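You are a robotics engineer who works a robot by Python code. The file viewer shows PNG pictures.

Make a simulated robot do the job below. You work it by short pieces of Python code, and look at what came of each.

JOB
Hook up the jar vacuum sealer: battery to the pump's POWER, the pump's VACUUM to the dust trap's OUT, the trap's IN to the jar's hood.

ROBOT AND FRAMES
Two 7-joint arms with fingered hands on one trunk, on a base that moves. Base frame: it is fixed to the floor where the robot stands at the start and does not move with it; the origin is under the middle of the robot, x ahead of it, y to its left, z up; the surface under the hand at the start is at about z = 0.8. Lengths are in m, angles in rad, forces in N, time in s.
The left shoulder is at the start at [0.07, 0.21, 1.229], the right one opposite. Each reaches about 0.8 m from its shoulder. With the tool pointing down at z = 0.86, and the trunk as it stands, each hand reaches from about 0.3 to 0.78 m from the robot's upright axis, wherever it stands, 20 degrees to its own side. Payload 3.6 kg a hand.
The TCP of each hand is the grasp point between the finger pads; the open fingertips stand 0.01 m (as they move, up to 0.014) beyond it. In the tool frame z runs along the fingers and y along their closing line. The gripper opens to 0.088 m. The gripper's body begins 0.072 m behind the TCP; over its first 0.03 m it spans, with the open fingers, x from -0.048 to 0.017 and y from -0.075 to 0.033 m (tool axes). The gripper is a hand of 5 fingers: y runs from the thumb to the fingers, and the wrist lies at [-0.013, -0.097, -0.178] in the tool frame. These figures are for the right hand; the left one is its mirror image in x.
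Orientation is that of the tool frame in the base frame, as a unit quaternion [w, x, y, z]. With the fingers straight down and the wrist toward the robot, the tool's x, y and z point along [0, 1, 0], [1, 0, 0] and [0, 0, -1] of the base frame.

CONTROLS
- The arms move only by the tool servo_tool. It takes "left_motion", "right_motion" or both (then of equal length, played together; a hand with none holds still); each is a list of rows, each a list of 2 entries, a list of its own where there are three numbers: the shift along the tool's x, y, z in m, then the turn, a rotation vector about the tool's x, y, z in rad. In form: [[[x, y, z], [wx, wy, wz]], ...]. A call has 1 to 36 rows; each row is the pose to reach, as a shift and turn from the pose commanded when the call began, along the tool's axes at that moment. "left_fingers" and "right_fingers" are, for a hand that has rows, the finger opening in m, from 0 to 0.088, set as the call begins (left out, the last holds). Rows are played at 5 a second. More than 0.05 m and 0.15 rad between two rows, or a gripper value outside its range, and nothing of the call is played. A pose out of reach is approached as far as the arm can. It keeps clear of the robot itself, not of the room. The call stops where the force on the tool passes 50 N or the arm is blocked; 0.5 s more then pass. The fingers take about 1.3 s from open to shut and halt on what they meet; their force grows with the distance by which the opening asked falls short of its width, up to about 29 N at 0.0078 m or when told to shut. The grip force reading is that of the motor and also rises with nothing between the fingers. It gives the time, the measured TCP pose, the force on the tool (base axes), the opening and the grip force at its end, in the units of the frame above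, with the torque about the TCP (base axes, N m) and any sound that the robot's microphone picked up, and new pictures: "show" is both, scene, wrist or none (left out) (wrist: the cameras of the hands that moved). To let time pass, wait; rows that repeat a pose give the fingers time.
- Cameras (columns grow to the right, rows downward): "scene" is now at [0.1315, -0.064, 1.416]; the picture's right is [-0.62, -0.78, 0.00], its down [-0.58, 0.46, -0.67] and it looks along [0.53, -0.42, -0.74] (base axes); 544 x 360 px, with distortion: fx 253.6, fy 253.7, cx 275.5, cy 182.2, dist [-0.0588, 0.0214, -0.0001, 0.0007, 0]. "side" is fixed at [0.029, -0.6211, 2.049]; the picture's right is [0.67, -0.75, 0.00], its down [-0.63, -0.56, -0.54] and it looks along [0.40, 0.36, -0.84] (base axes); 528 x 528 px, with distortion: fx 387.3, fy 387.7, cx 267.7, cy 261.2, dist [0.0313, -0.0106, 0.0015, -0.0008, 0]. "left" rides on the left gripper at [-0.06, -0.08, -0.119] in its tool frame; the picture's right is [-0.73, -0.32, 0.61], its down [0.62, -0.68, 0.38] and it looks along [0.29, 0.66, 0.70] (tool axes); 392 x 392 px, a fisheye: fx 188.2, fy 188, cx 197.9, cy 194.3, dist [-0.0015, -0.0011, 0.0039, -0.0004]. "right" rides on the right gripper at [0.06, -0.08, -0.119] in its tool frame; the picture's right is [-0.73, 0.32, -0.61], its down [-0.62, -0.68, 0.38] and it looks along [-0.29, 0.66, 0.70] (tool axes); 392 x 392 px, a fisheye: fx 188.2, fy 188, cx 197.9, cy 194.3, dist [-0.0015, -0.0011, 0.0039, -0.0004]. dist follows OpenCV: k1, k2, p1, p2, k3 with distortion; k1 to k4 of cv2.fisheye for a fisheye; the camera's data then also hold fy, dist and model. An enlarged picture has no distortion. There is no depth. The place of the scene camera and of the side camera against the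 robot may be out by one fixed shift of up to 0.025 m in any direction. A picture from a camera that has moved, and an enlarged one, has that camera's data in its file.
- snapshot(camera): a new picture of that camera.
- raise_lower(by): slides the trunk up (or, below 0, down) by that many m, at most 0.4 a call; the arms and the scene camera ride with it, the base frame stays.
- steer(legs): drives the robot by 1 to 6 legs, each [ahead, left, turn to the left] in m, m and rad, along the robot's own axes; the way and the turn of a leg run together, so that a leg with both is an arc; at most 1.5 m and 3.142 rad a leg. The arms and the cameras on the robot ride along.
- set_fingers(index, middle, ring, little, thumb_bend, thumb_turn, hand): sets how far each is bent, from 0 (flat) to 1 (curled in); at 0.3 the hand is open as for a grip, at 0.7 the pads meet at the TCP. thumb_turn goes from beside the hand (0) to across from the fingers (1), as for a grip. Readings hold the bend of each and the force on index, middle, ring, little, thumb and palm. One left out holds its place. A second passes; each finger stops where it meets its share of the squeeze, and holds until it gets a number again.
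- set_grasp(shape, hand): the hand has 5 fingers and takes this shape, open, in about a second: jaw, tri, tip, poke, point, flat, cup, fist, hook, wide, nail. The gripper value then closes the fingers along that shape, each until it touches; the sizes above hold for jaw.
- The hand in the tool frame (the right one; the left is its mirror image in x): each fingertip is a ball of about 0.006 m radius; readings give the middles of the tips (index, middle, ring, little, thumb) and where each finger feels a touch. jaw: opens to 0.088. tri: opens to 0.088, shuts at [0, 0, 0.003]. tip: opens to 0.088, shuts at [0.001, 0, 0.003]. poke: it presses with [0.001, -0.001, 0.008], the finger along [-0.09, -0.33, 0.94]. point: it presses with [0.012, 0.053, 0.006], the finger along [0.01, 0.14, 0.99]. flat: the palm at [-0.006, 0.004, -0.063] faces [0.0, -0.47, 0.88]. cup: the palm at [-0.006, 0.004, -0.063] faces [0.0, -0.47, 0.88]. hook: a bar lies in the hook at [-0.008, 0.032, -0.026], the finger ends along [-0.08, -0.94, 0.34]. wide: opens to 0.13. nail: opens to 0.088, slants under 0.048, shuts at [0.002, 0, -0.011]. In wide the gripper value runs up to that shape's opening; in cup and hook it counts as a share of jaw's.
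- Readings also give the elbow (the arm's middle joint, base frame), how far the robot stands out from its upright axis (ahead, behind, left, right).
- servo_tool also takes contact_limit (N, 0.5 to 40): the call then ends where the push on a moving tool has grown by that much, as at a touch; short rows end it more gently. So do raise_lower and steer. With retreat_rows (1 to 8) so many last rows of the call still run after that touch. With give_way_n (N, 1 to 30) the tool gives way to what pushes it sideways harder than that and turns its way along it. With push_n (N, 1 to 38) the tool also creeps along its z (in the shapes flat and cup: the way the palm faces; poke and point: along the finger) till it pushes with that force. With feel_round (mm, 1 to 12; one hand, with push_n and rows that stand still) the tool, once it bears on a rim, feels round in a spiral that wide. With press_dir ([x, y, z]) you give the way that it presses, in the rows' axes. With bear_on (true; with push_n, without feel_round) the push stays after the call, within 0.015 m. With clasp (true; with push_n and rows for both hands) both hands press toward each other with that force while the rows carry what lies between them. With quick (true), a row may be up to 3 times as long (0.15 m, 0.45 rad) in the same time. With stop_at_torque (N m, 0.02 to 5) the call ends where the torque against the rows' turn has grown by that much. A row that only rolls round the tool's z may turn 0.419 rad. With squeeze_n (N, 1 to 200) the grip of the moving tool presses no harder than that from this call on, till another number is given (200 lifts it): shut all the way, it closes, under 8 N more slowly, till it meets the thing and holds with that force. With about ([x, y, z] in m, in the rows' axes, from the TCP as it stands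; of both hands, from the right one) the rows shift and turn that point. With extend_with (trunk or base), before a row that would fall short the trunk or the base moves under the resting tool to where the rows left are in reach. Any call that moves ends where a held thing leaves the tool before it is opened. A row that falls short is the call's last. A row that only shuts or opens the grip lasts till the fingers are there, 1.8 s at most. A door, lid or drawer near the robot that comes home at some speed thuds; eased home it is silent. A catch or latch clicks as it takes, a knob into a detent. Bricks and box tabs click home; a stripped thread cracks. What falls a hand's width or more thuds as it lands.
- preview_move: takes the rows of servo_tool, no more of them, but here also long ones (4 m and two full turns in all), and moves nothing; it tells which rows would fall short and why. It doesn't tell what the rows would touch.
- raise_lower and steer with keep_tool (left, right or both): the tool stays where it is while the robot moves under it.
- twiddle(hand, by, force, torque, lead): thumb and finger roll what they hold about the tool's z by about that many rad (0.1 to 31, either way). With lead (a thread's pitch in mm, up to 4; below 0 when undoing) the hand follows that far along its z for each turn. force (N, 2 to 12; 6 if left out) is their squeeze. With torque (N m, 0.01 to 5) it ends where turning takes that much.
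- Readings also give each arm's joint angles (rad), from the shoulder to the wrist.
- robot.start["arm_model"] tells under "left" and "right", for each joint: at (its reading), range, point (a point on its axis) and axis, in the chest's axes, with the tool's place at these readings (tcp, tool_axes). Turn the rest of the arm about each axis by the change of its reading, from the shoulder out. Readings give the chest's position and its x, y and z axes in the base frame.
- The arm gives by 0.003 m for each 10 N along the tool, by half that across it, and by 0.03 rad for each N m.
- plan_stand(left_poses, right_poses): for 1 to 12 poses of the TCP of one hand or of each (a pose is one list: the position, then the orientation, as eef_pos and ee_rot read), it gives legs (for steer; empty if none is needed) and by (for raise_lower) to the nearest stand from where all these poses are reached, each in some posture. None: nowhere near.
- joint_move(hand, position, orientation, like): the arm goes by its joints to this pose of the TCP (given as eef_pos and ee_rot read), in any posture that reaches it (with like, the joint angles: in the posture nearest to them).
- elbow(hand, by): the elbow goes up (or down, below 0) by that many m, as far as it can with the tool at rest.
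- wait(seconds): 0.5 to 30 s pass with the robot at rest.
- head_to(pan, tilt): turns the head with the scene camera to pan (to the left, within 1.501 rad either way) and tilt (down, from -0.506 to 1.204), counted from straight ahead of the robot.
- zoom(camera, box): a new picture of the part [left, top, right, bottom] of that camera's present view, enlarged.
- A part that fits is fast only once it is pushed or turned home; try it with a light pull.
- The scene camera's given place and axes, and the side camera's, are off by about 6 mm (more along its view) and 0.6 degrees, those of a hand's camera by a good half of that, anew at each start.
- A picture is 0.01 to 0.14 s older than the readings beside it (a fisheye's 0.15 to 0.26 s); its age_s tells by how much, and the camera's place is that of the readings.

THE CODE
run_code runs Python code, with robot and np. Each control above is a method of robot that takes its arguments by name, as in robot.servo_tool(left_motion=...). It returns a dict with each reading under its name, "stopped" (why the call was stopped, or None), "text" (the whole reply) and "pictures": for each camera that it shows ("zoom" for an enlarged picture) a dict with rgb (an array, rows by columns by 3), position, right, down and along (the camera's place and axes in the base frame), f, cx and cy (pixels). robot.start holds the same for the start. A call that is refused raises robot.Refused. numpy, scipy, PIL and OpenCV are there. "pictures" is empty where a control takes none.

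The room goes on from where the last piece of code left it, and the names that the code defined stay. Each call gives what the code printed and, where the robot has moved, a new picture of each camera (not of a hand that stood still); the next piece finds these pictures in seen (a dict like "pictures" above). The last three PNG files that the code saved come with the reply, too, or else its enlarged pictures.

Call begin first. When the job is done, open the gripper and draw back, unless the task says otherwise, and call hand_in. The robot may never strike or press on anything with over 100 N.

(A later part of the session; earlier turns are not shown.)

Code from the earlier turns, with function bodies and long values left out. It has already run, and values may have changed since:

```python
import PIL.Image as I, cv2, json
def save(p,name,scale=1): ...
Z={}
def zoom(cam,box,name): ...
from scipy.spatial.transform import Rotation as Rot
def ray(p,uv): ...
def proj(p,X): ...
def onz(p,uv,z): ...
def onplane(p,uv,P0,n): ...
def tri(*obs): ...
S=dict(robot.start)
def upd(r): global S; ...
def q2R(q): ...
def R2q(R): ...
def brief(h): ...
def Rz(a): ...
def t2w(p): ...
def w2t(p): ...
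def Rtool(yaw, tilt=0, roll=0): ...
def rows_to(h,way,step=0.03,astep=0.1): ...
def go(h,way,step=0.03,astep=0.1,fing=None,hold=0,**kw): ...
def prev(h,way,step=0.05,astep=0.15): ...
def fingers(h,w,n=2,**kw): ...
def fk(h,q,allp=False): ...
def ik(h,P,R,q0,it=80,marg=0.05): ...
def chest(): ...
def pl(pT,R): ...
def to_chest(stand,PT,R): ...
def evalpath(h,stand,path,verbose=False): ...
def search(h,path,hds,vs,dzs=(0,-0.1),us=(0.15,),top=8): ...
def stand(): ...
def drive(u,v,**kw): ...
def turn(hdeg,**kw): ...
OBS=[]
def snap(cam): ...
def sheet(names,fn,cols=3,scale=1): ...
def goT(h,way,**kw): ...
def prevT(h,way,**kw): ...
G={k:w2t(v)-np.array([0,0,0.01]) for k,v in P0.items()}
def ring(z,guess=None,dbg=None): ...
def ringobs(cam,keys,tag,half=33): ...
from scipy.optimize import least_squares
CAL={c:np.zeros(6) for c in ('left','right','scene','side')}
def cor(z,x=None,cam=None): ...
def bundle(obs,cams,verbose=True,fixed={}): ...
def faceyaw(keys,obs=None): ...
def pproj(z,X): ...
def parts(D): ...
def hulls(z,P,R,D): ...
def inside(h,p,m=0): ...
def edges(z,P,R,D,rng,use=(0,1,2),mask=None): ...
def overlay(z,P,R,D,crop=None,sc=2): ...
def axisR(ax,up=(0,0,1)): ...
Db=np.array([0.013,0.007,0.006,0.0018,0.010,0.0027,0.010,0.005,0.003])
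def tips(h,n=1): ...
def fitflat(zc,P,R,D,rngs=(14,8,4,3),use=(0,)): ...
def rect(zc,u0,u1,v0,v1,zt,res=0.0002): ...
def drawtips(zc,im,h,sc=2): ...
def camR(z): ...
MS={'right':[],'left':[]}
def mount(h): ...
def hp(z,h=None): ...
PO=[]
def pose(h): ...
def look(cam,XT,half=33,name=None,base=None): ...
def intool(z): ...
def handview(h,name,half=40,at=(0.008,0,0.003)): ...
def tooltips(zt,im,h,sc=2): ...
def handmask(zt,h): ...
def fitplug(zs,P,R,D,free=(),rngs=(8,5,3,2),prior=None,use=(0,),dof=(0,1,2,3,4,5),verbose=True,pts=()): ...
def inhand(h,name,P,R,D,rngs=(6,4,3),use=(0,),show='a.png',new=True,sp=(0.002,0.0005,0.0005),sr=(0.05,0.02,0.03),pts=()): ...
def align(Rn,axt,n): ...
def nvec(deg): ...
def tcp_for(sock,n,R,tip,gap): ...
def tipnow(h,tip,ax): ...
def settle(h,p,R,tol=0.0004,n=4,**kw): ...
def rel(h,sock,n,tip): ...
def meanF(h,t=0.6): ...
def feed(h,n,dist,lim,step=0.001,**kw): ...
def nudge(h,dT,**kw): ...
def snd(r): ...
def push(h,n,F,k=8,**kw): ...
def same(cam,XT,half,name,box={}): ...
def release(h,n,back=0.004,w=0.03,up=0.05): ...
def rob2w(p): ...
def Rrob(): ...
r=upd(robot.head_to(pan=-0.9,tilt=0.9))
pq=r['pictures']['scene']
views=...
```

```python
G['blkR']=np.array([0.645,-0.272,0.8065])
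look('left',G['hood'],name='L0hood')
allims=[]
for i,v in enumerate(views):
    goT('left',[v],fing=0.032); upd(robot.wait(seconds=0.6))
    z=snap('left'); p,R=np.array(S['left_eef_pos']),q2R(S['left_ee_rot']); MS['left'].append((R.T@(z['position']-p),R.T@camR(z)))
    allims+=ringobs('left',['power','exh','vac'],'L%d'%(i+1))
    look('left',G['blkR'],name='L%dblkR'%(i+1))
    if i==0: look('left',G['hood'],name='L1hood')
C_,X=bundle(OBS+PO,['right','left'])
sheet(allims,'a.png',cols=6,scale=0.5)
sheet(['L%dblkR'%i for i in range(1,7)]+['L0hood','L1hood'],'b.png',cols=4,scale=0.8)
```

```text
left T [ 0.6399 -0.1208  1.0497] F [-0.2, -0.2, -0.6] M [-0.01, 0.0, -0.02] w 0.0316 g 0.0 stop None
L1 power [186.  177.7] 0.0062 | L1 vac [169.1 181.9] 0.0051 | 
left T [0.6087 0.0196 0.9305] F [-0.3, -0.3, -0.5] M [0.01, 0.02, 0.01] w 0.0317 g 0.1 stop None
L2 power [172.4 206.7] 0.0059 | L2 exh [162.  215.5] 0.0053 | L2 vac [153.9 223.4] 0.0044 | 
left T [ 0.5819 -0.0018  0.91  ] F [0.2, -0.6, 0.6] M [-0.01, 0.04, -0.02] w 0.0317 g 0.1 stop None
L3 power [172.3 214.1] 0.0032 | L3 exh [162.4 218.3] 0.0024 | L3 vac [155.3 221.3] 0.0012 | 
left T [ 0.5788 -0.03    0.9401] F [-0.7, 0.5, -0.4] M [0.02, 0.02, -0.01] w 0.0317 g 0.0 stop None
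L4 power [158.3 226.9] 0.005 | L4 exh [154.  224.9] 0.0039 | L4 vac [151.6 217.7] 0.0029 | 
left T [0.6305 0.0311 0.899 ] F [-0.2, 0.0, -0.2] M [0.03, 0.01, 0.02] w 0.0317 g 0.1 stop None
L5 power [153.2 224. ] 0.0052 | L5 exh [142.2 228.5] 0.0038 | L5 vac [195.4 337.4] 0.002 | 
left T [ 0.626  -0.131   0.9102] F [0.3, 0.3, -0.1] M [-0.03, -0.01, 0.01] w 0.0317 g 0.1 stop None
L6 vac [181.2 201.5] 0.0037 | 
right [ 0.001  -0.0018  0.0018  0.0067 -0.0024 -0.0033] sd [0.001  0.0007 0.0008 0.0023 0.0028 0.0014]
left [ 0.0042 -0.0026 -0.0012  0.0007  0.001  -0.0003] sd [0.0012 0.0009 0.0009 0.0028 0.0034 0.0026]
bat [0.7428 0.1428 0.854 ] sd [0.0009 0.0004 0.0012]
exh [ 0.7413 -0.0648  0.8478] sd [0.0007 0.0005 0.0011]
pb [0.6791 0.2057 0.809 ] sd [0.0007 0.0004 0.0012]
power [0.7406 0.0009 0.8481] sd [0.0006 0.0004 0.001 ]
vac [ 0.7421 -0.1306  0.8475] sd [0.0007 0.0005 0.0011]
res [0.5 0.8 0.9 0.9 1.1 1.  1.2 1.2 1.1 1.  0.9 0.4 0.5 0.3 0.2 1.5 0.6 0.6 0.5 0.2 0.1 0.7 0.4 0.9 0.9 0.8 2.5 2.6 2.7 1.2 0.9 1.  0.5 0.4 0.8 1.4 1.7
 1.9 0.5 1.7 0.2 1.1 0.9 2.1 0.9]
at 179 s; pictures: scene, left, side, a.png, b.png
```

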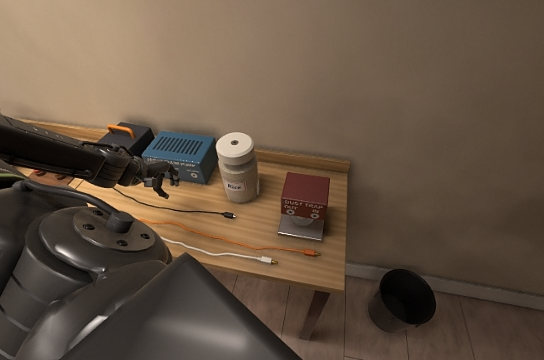

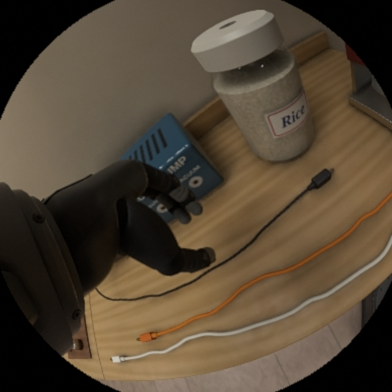

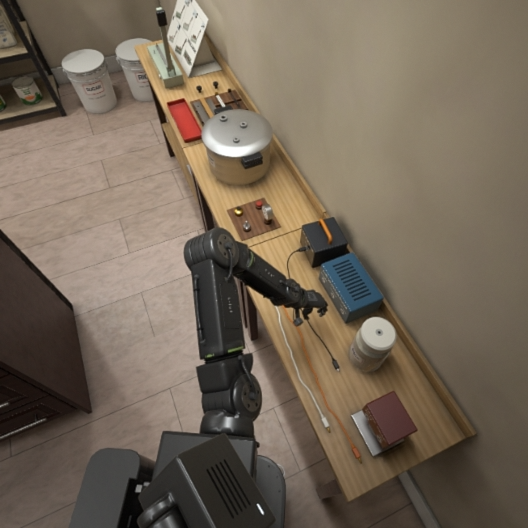

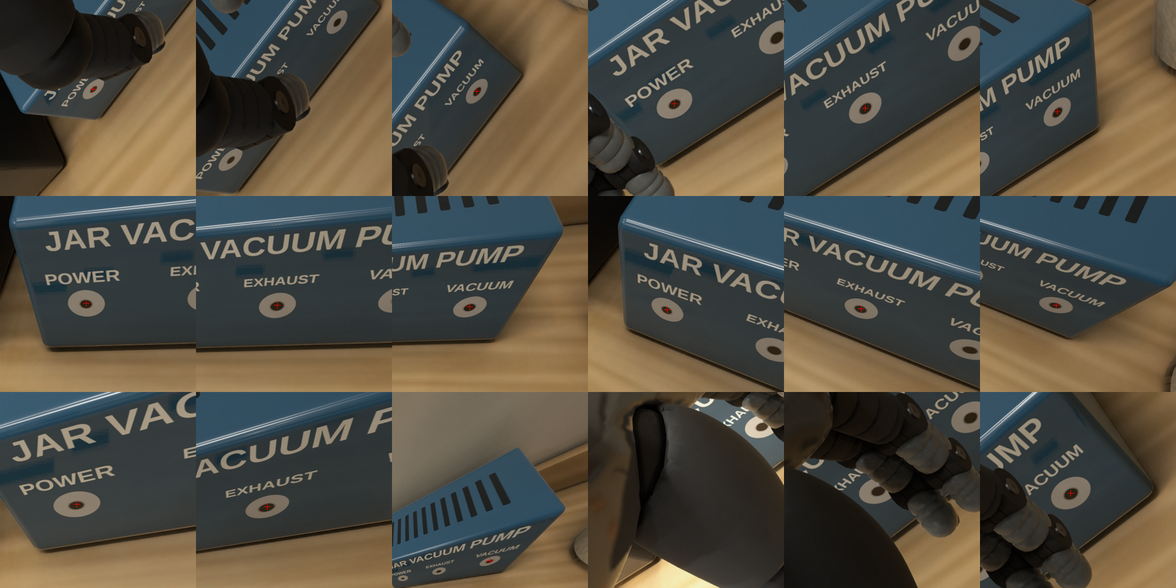

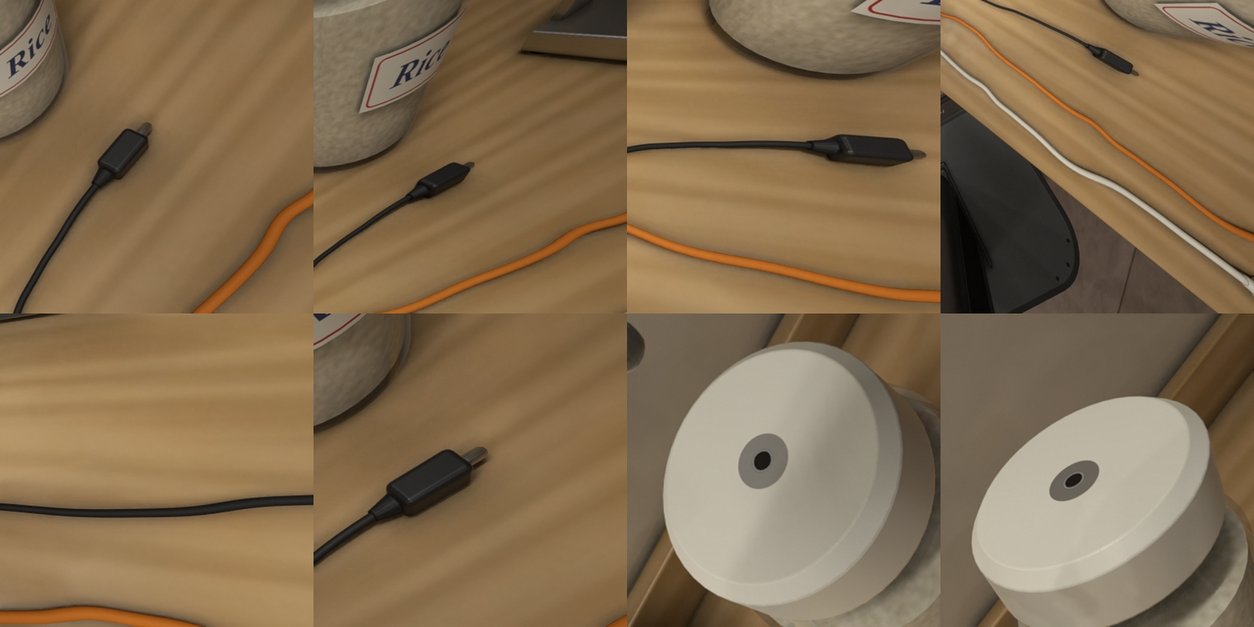

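```python
def skey(z): return tuple(np.round(z['stand'],2))
ZPRI={'pb':(0.8063,0.0005)}
FT=[]  # (cam, zoom, tool point, uv)
def bundle2(obs,cams,cur,verbose=True):
    keys=sorted({o[2] for o in obs}); 
    def sid(z,L=[]):
        s=np.array(z['stand'])
        if np.abs(s-np.array(cur)).max()<0.01: return -1
        for i,t in enumerate(sts):
            if np.abs(s-t).max()<0.01: return i
        sts.append(s); return len(sts)-1
    sts=[]; ids=[sid(o[1]) for o in obs]
    views={}
    vid=[views.setdefault((o[0],)+tuple(np.round(o[1]['position'],3)),len(views)) for o in obs]
    nc=6*len(cams);nk=3*len(keys);ns=3*len(sts)
    base=[(camR(z),np.array(z['position']),camR(z).T@ray(z,uv)[1]) for cam,z,k,uv in obs]
    ftb=[]
    for cam,z,Xt,uv in FT:
        p,R=hp(z); ftb.append((cam,camR(z),np.array(z['position']),camR(z).T@ray(z,uv)[1],p+R@np.array(Xt)))
    def res(x):
        C_={c:x[6*i:6*i+6] for i,c in enumerate(cams)};X={k:x[nc+3*i:][:3] for i,k in enumerate(keys)};ST=x[nc+nk:][:ns].reshape(-1,3);V=x[nc+nk+ns:].reshape(-1,3); r=[]
        CR={c:Rot.from_rotvec(C_.get(c,CAL[c])[3:]).as_matrix() for c in CAL}
        for (cam,z,k,uv),(Rc,pc,dc),s,v in zip(obs,base,ids,vid):
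            o=pc+Rc@C_.get(cam,CAL[cam])[:3]+V[v]; d=Rc@CR[cam]@dc
            if s>=0:
                c0=np.r_[sts[s][:2],0]; Rr=Rz(ST[s,2]); o=Rr@(o-c0)+c0+np.r_[ST[s,:2],0]; d=Rr@d
            e=t2w(X[k])-o; dist=e@d; r+=list((e-dist*d)/(0.0001+0.001*dist+(0.0004 if k[0:2]=='pb' else 0)))
        for cam,Rc,pc,dc,Xw in ftb:
            o=pc+Rc@C_.get(cam,CAL[cam])[:3]; d=Rc@CR[cam]@dc; e=Xw-o; r+=list((e-(e@d)*d)/0.0007)
        for c in cams: r+=list(C_[c][:3]/0.003)+list(C_[c][3:]/0.005)
        r+=list((ST/np.array([0.002,0.002,0.003])).ravel())+list(V.ravel()/0.0008)
        for k,(zz,sg) in ZPRI.items():
            if k in X: r.append((X[k][2]-zz)/sg)
        return np.array(r)
    x0=np.r_[np.concatenate([CAL[c] for c in cams]) if cams else [],np.concatenate([G[k] for k in keys]),np.zeros(ns+3*len(views))]
    s=least_squares(res,x0,x_scale=0.001); x=s.x; sd=np.sqrt(np.diag(np.linalg.inv(s.jac.T@s.jac)))
    C_={c:x[6*i:6*i+6] for i,c in enumerate(cams)};X={k:x[nc+3*i:][:3] for i,k in enumerate(keys)}
    if verbose:
        for i,c in enumerate(cams): print(c,C_[c],'sd',sd[6*i:6*i+6])
        for i,k in enumerate(keys): print(k,X[k],'sd',sd[nc+3*i:][:3])
        print('stands',x[nc+nk:][:ns],'view rms',np.std(x[nc+nk+ns:]).round(4),'res max',np.abs(s.fun).max().round(1),'rms',s.fun.std().round(2))
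    return C_,X
C_,X=bundle2(OBS+PO,['right','left'],S['robot x, y, heading'])
CAL.update(C_); G.update(X)
zt=handview('left','lf'); im=cv2.resize(np.asarray(zt['rgb']).astype(np.uint8),None,fx=2,fy=2,interpolation=cv2.INTER_CUBIC)
I.fromarray(tooltips(zt,im,'left')).save('a.png'); print(S['left_fingertips'])
zt=intool(Z['g2a']); im=cv2.resize(np.asarray(zt['rgb']).astype(np.uint8),None,fx=2,fy=2,interpolation=cv2.INTER_CUBIC)
for t in ([0.008, 0.0204, 0.003], [-0.0067, 0.0203, 0.0028],[0.0007, -0.0212, 0.0019]):
    t=np.array(t);uv=pproj(zt,[t])[0]; d=(t-zt['position'])@zt['along']; cv2.circle(im,tuple(int(x*2) for x in uv),int(2*0.006*zt['f']/d),(255,0,0),1,cv2.LINE_AA)
I.fromarray(im).save('b.png')
```

```text
right [-0.0008 -0.0021  0.0028  0.0042  0.0012 -0.0025] sd [0.0009 0.0009 0.0011 0.0027 0.0027 0.0024]
left [ 0.0046 -0.0022  0.0001  0.0014  0.0012  0.0001] sd [0.0013 0.0013 0.0012 0.0035 0.0037 0.0031]
bat [0.7444 0.143  0.8515] sd [0.0013 0.0011 0.0011]
exh [ 0.7417 -0.0649  0.8464] sd [0.0011 0.0009 0.0012]
pb [0.6804 0.206  0.8065] sd [0.0012 0.0011 0.0005]
power [0.7411 0.0008 0.8466] sd [0.0011 0.001  0.0011]
vac [ 0.7425 -0.1307  0.8463] sd [0.0012 0.0009 0.0012]
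stands [-0.     -0.0003  0.0003] view rms 0.0004 res max 1.6 rms 0.34
[[-0.0074, 0.0204, 0.0041], [0.0075, 0.0219, 0.003], [0.0212, -0.0059, -0.046], [0.0304, -0.0072, -0.0518], [-0.0006, -0.0221, 0.0023]]
at 179 s; pictures: a.png, b.png
```

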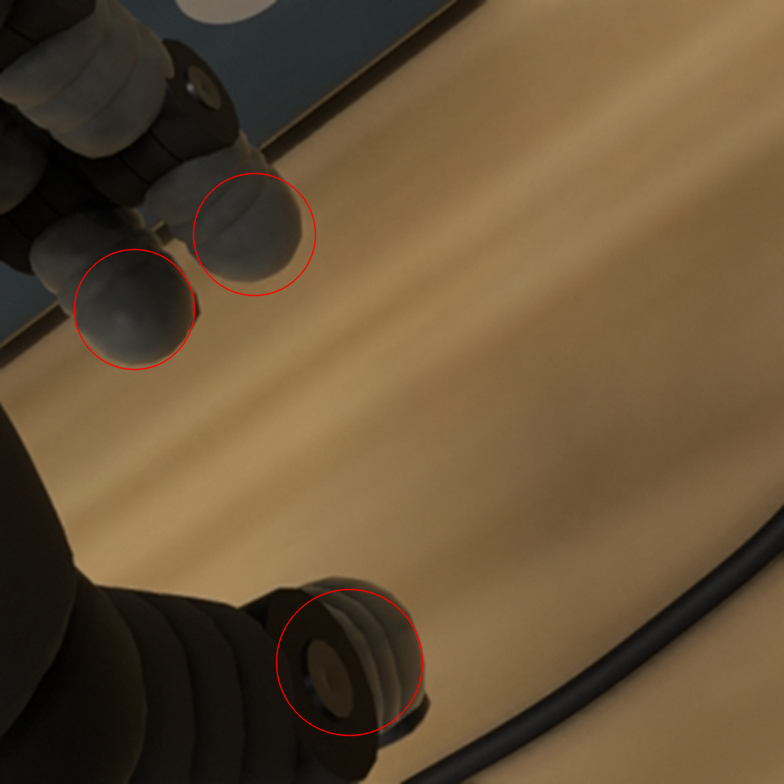

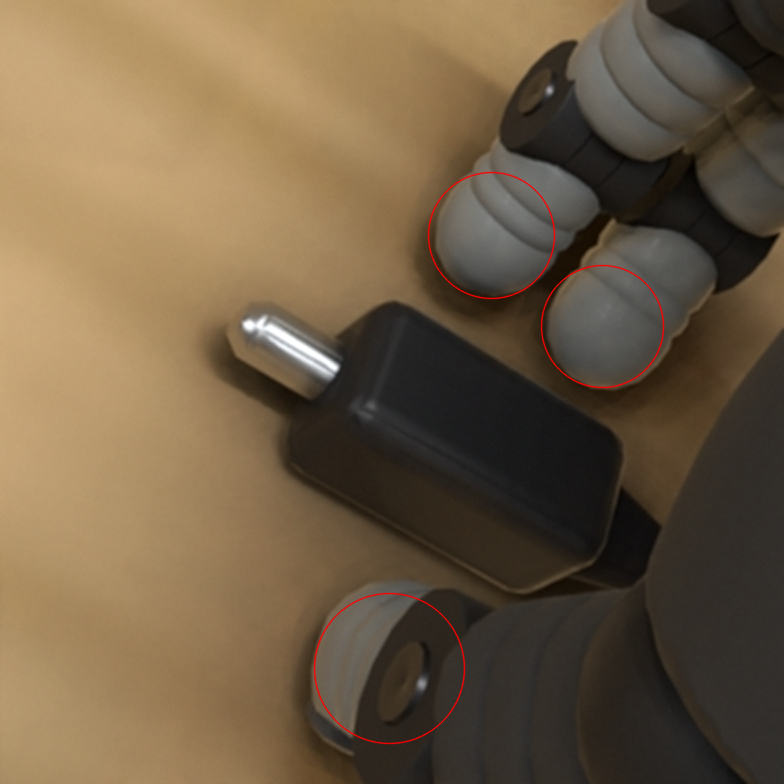

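```python
ZT=0.8005
def plug_from(z,tipuv,coneuv,D,fit=True):
    zc=cor(z); h=ZT+D[2]; a=onz(zc,tipuv,h); b=onz(zc,coneuv,h); R=axisR(a-b); L=np.linalg.norm(a-b)
    P=(a+b)/2-R[:,0]*(D[4]-D[6])/2
    if fit: P,R,_=fitplug([zc],P,R,D,rngs=(6,4,3),dof=(0,1,5),verbose=False)
    ax=w2t(R[:,0]); print('len',round(L,4),'P',w2t(P),'dir',np.degrees(np.arctan2(ax[1],ax[0])).round(1)); return P,R
Pq,Rq=plug_from(Z['L6blkR'],(215,174),(71,255),Db)
P_,R_=plug_from(Z['L1blkR'],(186,155),(118,234),Db)
def darkring(z,guess=None):
    zz=dict(z); im=np.asarray(z['rgb']).astype(np.uint8); g=cv2.GaussianBlur(im.mean(axis=2).astype(np.uint8),(0,0),0.7)
    gs=cv2.resize(g,None,fx=3,fy=3,interpolation=cv2.INTER_CUBIC); H,W=g.shape; guess=np.array([W/2,H/2]) if guess is None else guess; cands=[]
    for t in range(60,220,8):
        cs,hi=cv2.findContours((gs<t).astype(np.uint8),cv2.RETR_LIST,cv2.CHAIN_APPROX_NONE)
        for c in cs:
            if len(c)<120 or len(c)>1200: continue
            a=cv2.contourArea(c); e=cv2.fitEllipse(c); ea=np.pi*e[1][0]*e[1][1]/4
            if abs(a/ea-1)>0.005: continue
            cands.append(((np.array(e[0])+0.5)/3-0.5,a,(c[:,0]+0.5)/3-0.5))
    cands=[c for c in cands if np.linalg.norm(c[0]-guess)<70]
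    if not cands: return None
    am=max(c[1] for c in cands); sel=[c for c in cands if c[1]>0.8*am]; m=sel[len(sel)//2]
    return dict(uv=m[0],cont=m[2])
hs=[(cor(Z[n]),darkring(Z[n])['uv']) for n in('L0hood','L1hood')]; print([h[1] for h in hs])
Xh,e=tri(*hs); print('hood',w2t(Xh),e); G['hood']=w2t(Xh)
zc=hs[0][0]
for uv in [(46,230),(130,75),(210,36),(380,270),(150,360)]:
    o,d=ray(zc,uv); n=np.cross(d,[0,0,1]); print(uv,'dist of ray from jar axis',abs((Xh-o)@n)/np.linalg.norm(n))
zc=cor(seen['left'],cam='left')
for uv in [(314,140),(298,90),(215,85),(240,135)]:
    o,d=ray(zc,uv); n=np.cross(d,[0,0,1]); print(uv,'dist of ray from jar axis',abs((Xh-o)@n)/np.linalg.norm(n))
I.fromarray(overlay(cor(Z['L6blkR']),Pq,Rq,Db)).save('a.png')
look('scene',w2t(pose('left')[0])+[0,0,0.03],half=30,name='s'); look('side',w2t(pose('left')[0])+[0,0,0.03],half=44,name='d'); sheet(['s','d'],'b.png')
```

```text
len 0.0473 P [ 0.6458 -0.2722  0.8065] dir -92.8
len 0.0482 P [ 0.6466 -0.2735  0.8065] dir -92.6
[array([170.0734, 184.2716]), array([166.7967, 208.7016])]
hood [ 0.7494 -0.2815  0.9961] [0.0005, 0.0005]
(46, 230) dist of ray from jar axis 0.02666671766998561
(130, 75) dist of ray from jar axis 0.018781551282436505
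(210, 36) dist of ray from jar axis 0.03931294115913508
(380, 270) dist of ray from jar axis 0.012385583833320014
(150, 360) dist of ray from jar axis 0.04795428646304594
(314, 140) dist of ray from jar axis 0.054045866193111226
(298, 90) dist of ray from jar axis 0.045505505445310845
(215, 85) dist of ray from jar axis 0.05043124815073136
(240, 135) dist of ray from jar axis 0.05842074790113071
at 179 s; pictures: a.png, b.png
```

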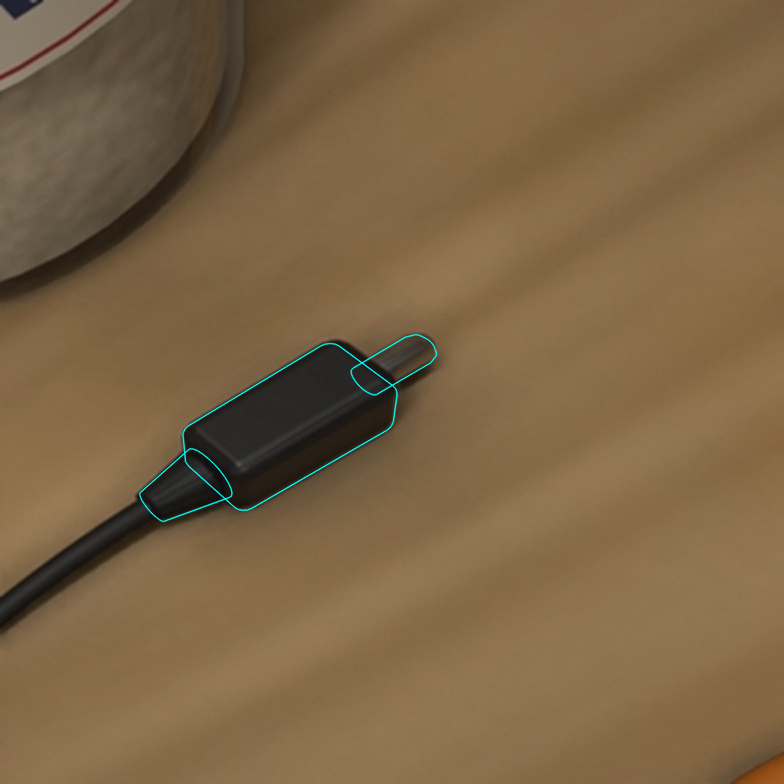

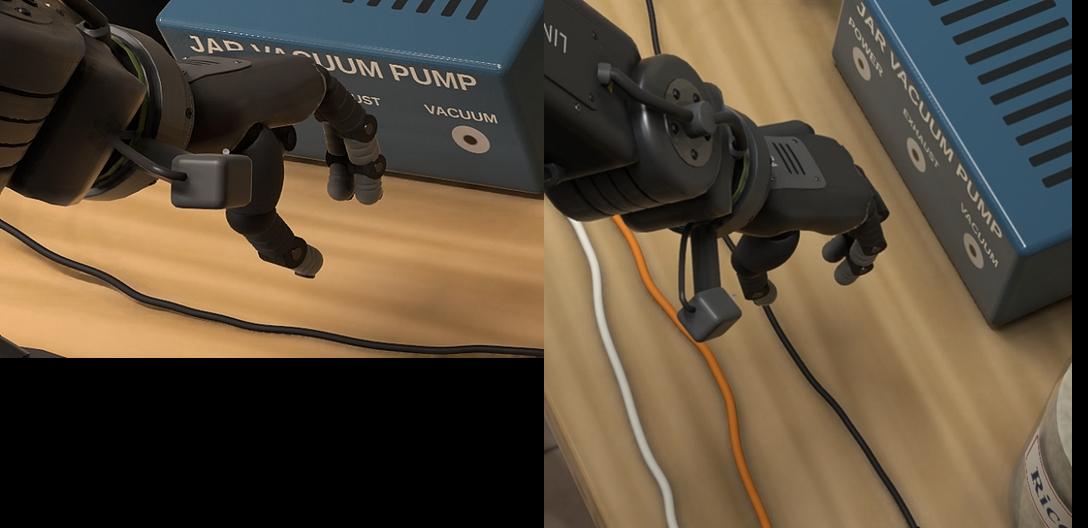

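```python
p,R=pose('left')
t0,e=tri((Z['s'],(370,190)),(Z['d'],(302,275))); off=p+R@np.array(S['left_fingertips'][0])-t0; print(e,off)
for nm,a,b in [('DIP',(379,165),(323,266)),('PIP',(369,127),(337,212)),('MCP',(325,78),(322,195))]:
    X_,e=tri((Z['s'],a),(Z['d'],b)); print(nm,R.T@(X_+off-p),e)
PTq=w2t(Pq); dq=-92.8; yq=dq+90
Rg=Rtool(yq,-5,-2); axq=w2t(Rq[:,0]); tg=PTq-0.0013*axq
way=[([0.625,-0.19,0.87],Rg),([tg[0]-0.012,tg[1],0.835],Rg)]
prevT('left',way); goT('left',way,step=0.012,fing=0.028,contact_limit=3); upd(robot.wait(seconds=0.6))
look('scene',tg+[0.02,0,0.04],half=30,name='s'); look('side',tg+[0.02,0,0.04],half=44,name='d'); sheet(['s','d'],'b.png')
zc=cor(look('left',tg+[0,0,0.01],half=45,name='h6')); I.fromarray(drawtips(zc,overlay(zc,Pq,Rq,Db),'left')).save('a.png')
```

```text
[0.0078, 0.0078] [-0.0176  0.0006  0.0177]
DIP [-0.0102  0.0307 -0.003 ] [0.0074, 0.0074]
PIP [0.0166 0.0578 0.0034] [0.0111, 0.0111]
MCP [ 0.0014  0.0343 -0.0545] [0.0103, 0.0103]
every row is in reach
left fingertips at the last pose, as now bent (base frame): [[0.476, -0.53, 0.832], [0.483, -0.518, 0.831], [0.465, -0.488, 0.878], [0.469, -0.479, 0.883], [0.441, -0.503, 0.831]]
left T [ 0.6348 -0.271   0.834 ] F [0.6, 0.3, 0.2] M [0.01, 0.0, -0.01] w 0.0287 g 0.1 stop None
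at 186 s; pictures: scene, left, side, b.png, a.png
```

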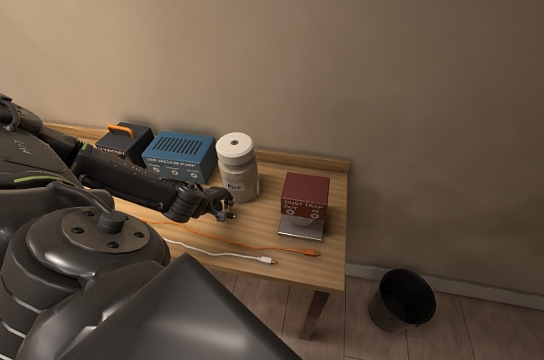

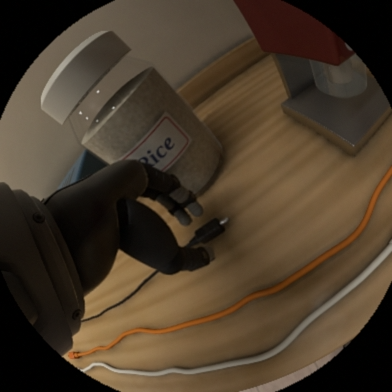

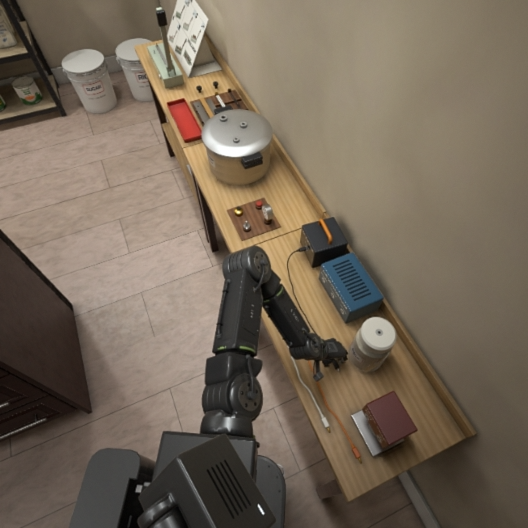

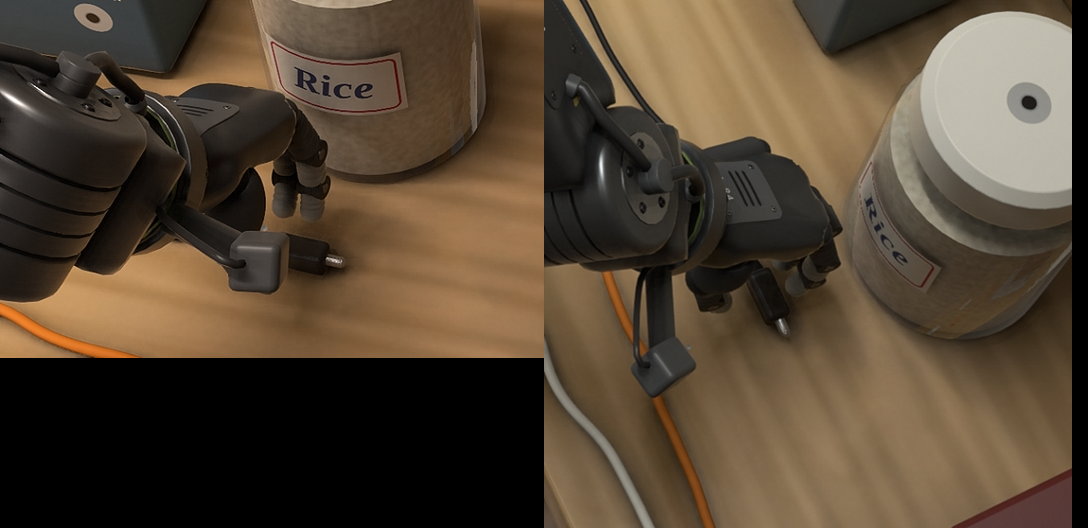

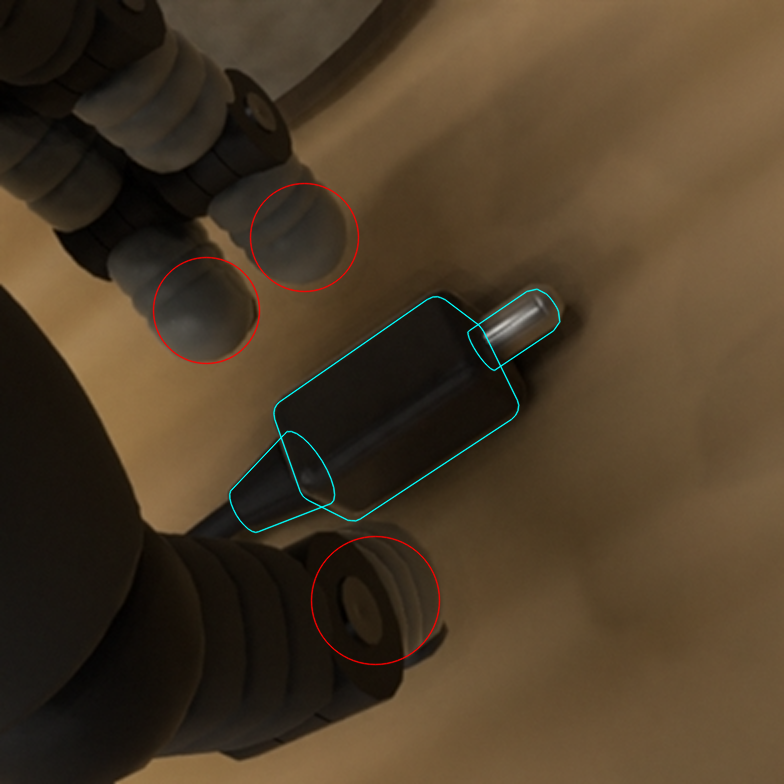

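```python
def pick(h,P,Rp,D,tilt=5,roll=-2,back=0.0013,sq=12,name='pk',w=None):
    ax=w2t(Rp[:,0]); d=np.degrees(np.arctan2(ax[1],ax[0])); sg=1 if h=='right' else -1
    Rg=Rtool(d-90*sg,tilt*sg,roll); tg=w2t(P)-back*ax
    r=goT(h,[([tg[0],tg[1],0.826],Rg)],step=0.005,contact_limit=3); assert not r['stopped']
    print(settle(h,t2w([tg[0],tg[1],0.824]),Rg,tol=0.0008,n=2,contact_limit=3))
    r=feed(h,np.array([0,0,-1.]),0.02,1.8,step=0.001); brief(h); print(tips(h),S[h+'_finger forces'])
    F=meanF(h); print(F)
    if F[2]>2.5: nudge(h,[0,0,0.0005])
    zt=handview(h,name+'0'); zt['mask']=handmask(zt,h); p,R=pose(h)
    Pt=R.T@(P-p);Rt=R.T@Rp
    Pt,Rt,_=fitplug([zt],Pt,Rt,D,rngs=(10,6,4,3),dof=(0,1,5)); print('plug in tool',Pt,Rt[:,0])
    I.fromarray(tooltips(zt,overlay(zt,Pt,Rt,D),h)).save('a.png')
    return Pt,Rt
def grip(h,sq=12):
    fingers(h,0.0,n=8,squeeze_n=6); fingers(h,0.0,n=5,squeeze_n=sq); brief(h); print(S[h+'_finger forces'],S[h+'_fingertips'])
Pq,Rq,_=fitplug([zc],Pq,Rq,Db,rngs=(5,3),dof=(0,1,5)); print(w2t(Pq),w2t(Rq[:,0]))
Pt,Rt_=pick('left',Pq,Rq,Db)
look('side',tg+[0.02,0,0.04],half=44,name='d'); save(Z['d'],'b.png')
```

```text
n [64] med res 0.55
[ 0.6462 -0.2725  0.8065] [-0.0491 -0.9988  0.    ]
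left T [ 0.6474 -0.2716  0.8283] F [1.7, -0.4, 0.5] M [0.0, 0.0, -0.01] w 0.0287 g 0.2 stop None
[0.001  0.0003 0.0005]
left T [ 0.6464 -0.271   0.8116] F [-0.6, -0.5, 1.2] M [0.03, 0.03, 0.0] w 0.0258 g 0.1 stop stopped in row 16 (left hand): the force on the tool changed by as much as was asked; the commanded pose now lies on the row's line, as far along as the tool got
[[ 0.6661 -0.2797  0.8085]
 [ 0.667  -0.2653  0.8079]
 [ 0.6252 -0.2705  0.8083]] [0.1, 0.0, 0.0, 0.0, 1.0, 0.1]
[-0.6 -0.1  0.4]
n [82] med res 0.94
plug in tool [-0.0018  0.0011  0.0049] [-0.9955 -0.0036  0.0948]
at 193 s; pictures: scene, left, side, a.png, b.png
```

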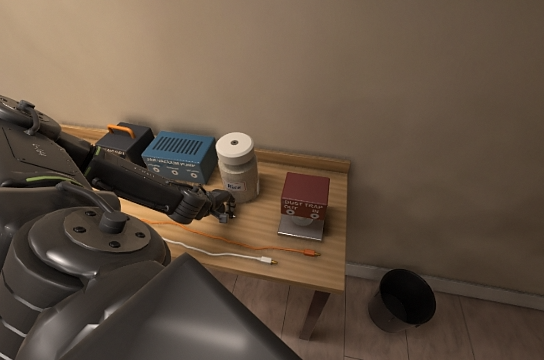

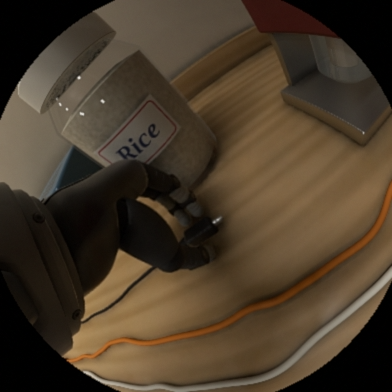

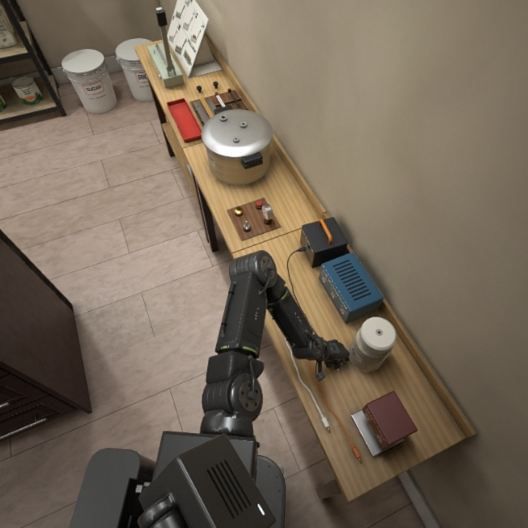

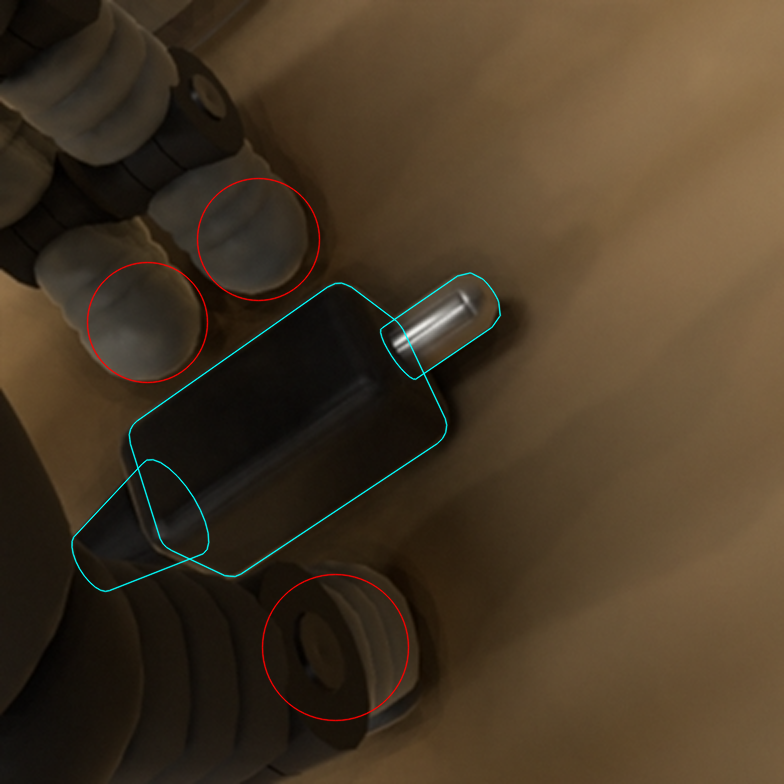

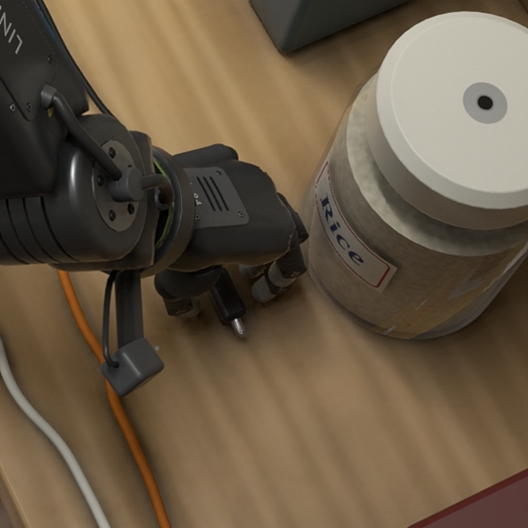

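```python
grip('left')
Ph,Rh=inhand('left','k1',Pt,Rt_,Db,sp=(0.002,0.002,0.0003),sr=(0.05,0.01,0.05),rngs=(8,5,3),show='a.png')
p,R=pose('left'); go('left',[(p+[0,0,0.03]+t2w([-0.003,0.004,0]),R)],step=0.008); brief('left')
Ph,Rh=inhand('left','k2',Ph,Rh,Db,show='b.png')
way=[([0.635,-0.22,0.86],Rtool(25,-5,3)),([0.665,-0.13,0.865],Rtool(65,-5,12))]
prevT('left',way); goT('left',way,step=0.012,astep=0.08,contact_limit=5)
look('scene',[0.63,-0.05,0.82],half=60,name='s'); look('side',[0.63,-0.05,0.82],half=80,name='d'); sheet(['s','d'],'c.png')
```

```text
left T [ 0.6454 -0.2712  0.8107] F [0.4, -0.1, 0.3] M [0.01, 0.03, 0.0] w 0.0081 g 11.8 stop None
[7.1, 4.9, 0.0, 0.0, 12.8, 0.1] [[-0.0082, 0.0087, 0.0042], [0.0059, 0.0094, 0.0032], [0.0209, -0.0042, -0.0555], [0.0303, -0.0047, -0.0583], [-0.0006, -0.0126, 0.003]]
n [62] med res 0.58
in hand [-0.0017  0.0004  0.0049] axis [-0.9951 -0.0245  0.0963] tip [-0.0246 -0.0002  0.0071] y0 -0.0018
left T [ 0.6423 -0.2661  0.8411] F [0.0, -0.5, -0.6] M [0.03, 0.02, -0.03] w 0.0081 g 11.9 stop None
n [63] med res 0.33
in hand [-0.0019  0.0003  0.0048] axis [-0.9945 -0.0391  0.0975] tip [-0.0247 -0.0006  0.0071] y0 -0.0018
every row is in reach
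left fingertips at the last pose, as now bent (base frame): [[0.559, -0.4, 0.859], [0.551, -0.388, 0.859], [0.537, -0.375, 0.917], [0.53, -0.367, 0.92], [0.539, -0.408, 0.864]]
left T [ 0.6653 -0.1314  0.8657] F [0.1, 0.1, -0.8] M [-0.03, 0.0, 0.04] w 0.0076 g 12.0 stop None
at 205 s; pictures: scene, left, side, a.png, b.png, c.png
```

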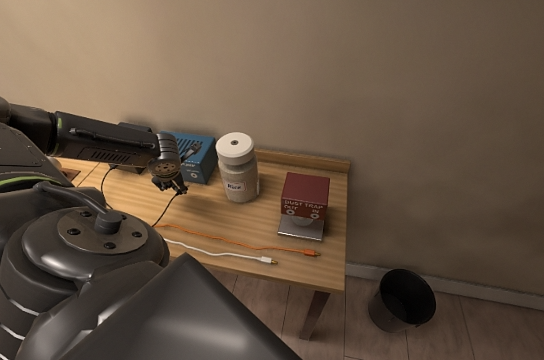

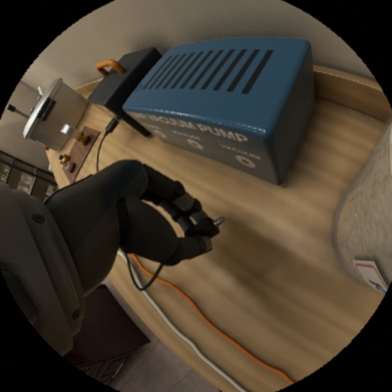

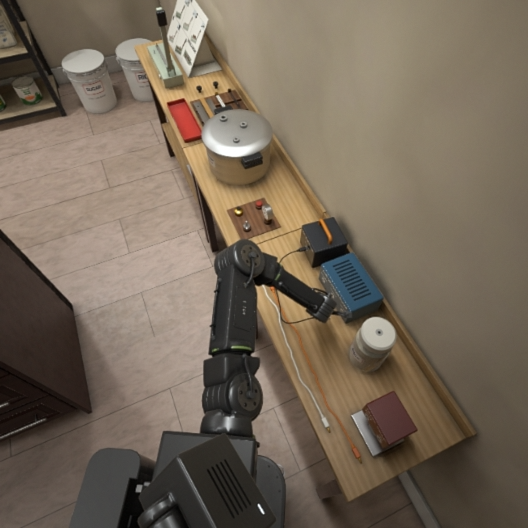

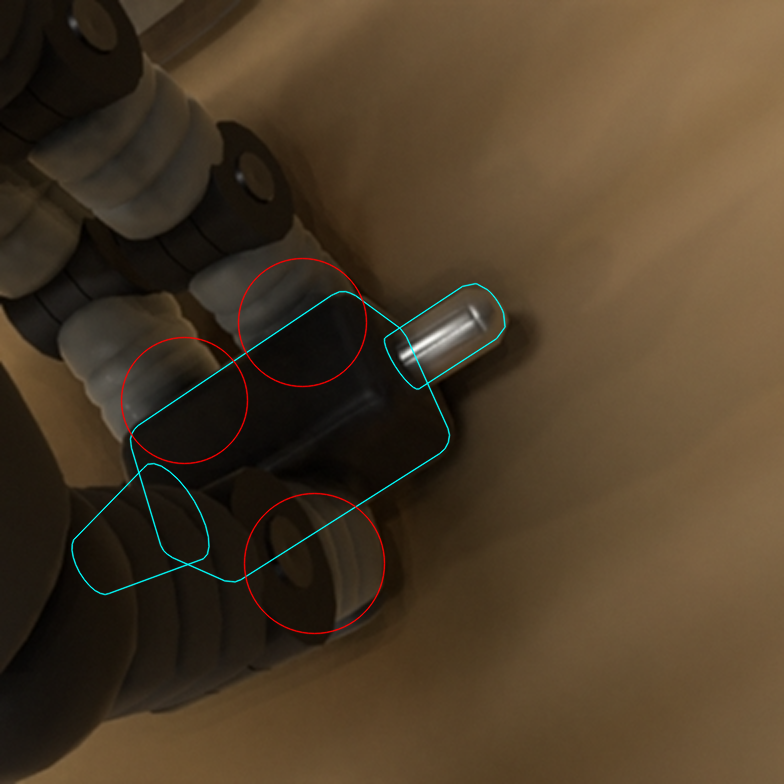

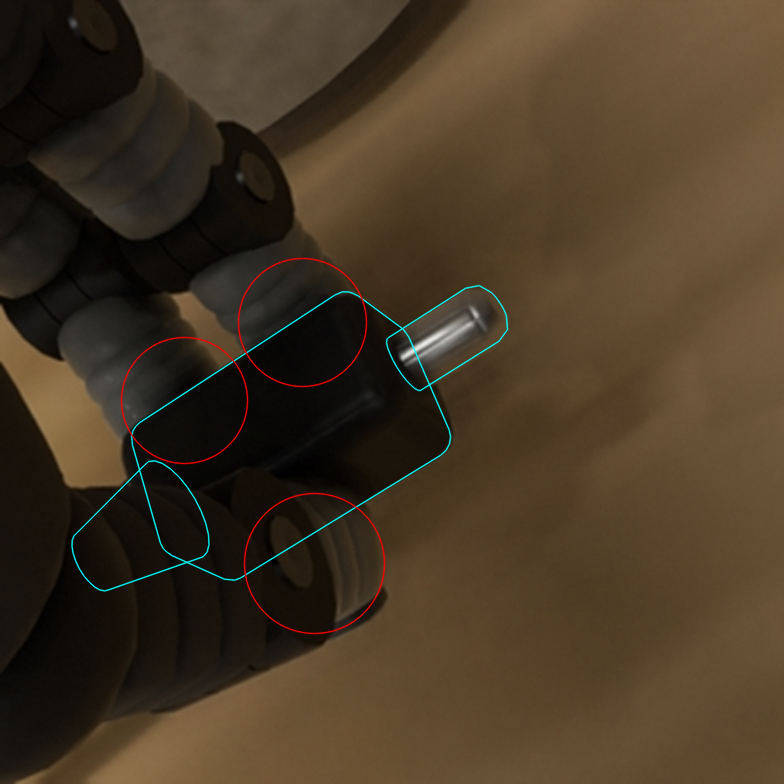

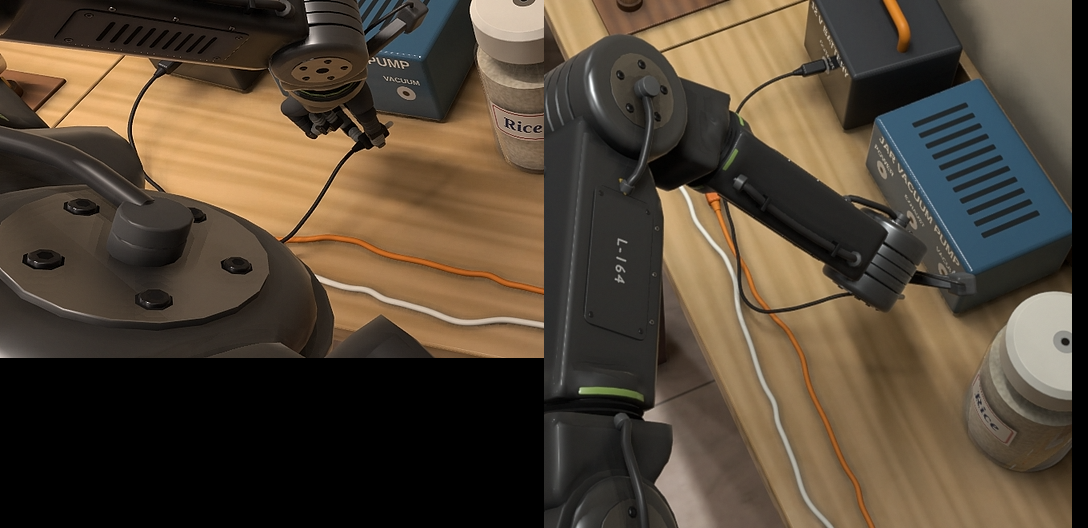

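```python
tipT=np.array([-0.0243,0.0,0.007]); axH=np.array([-0.995,-0.012,0.095]); axH/=np.linalg.norm(axH)
nP=nvec(0.5); Rins=align(Rtool(90.5,-5,20),axH,nP); sock=G['power']-[0,0,0.0005]
way=[(tcp_for(sock,nP,Rins,tipT,0.035)+[0,0,0.005]+t2w([0,-0.03,0]),Rins),(tcp_for(sock,nP,Rins,tipT,0.02),Rins)]
prev('left',way); go('left',way,step=0.012,astep=0.08,contact_limit=5); brief('left'); upd(robot.wait(seconds=0.5))
Ph,Rh=inhand('left','k3',Ph,Rh,Db,show='a.png')
print(rel('left',sock,nP,tipT))
look('scene',sock,half=30,name='s'); look('side',sock,half=44,name='d'); sheet(['s','d'],'c.png')
```

```text
every row is in reach
left fingertips at the last pose, as now bent (base frame): [[0.643, -0.288, 0.844], [0.629, -0.281, 0.842], [0.614, -0.268, 0.9], [0.605, -0.264, 0.903], [0.628, -0.303, 0.85]]
left T [0.6966 0.0012 0.8494] F [-0.6, -0.4, -0.7] M [-0.03, -0.03, -0.02] w 0.0079 g 11.5 stop None
n [62] med res 0.43
in hand [-0.0019  0.0005  0.0047] axis [-0.9944 -0.0382  0.099 ] tip [-0.0248 -0.0003  0.007 ] y0 -0.0013
[-19.6  -0.5  -1. ]
at 212 s; pictures: scene, left, side, a.png, c.png
```

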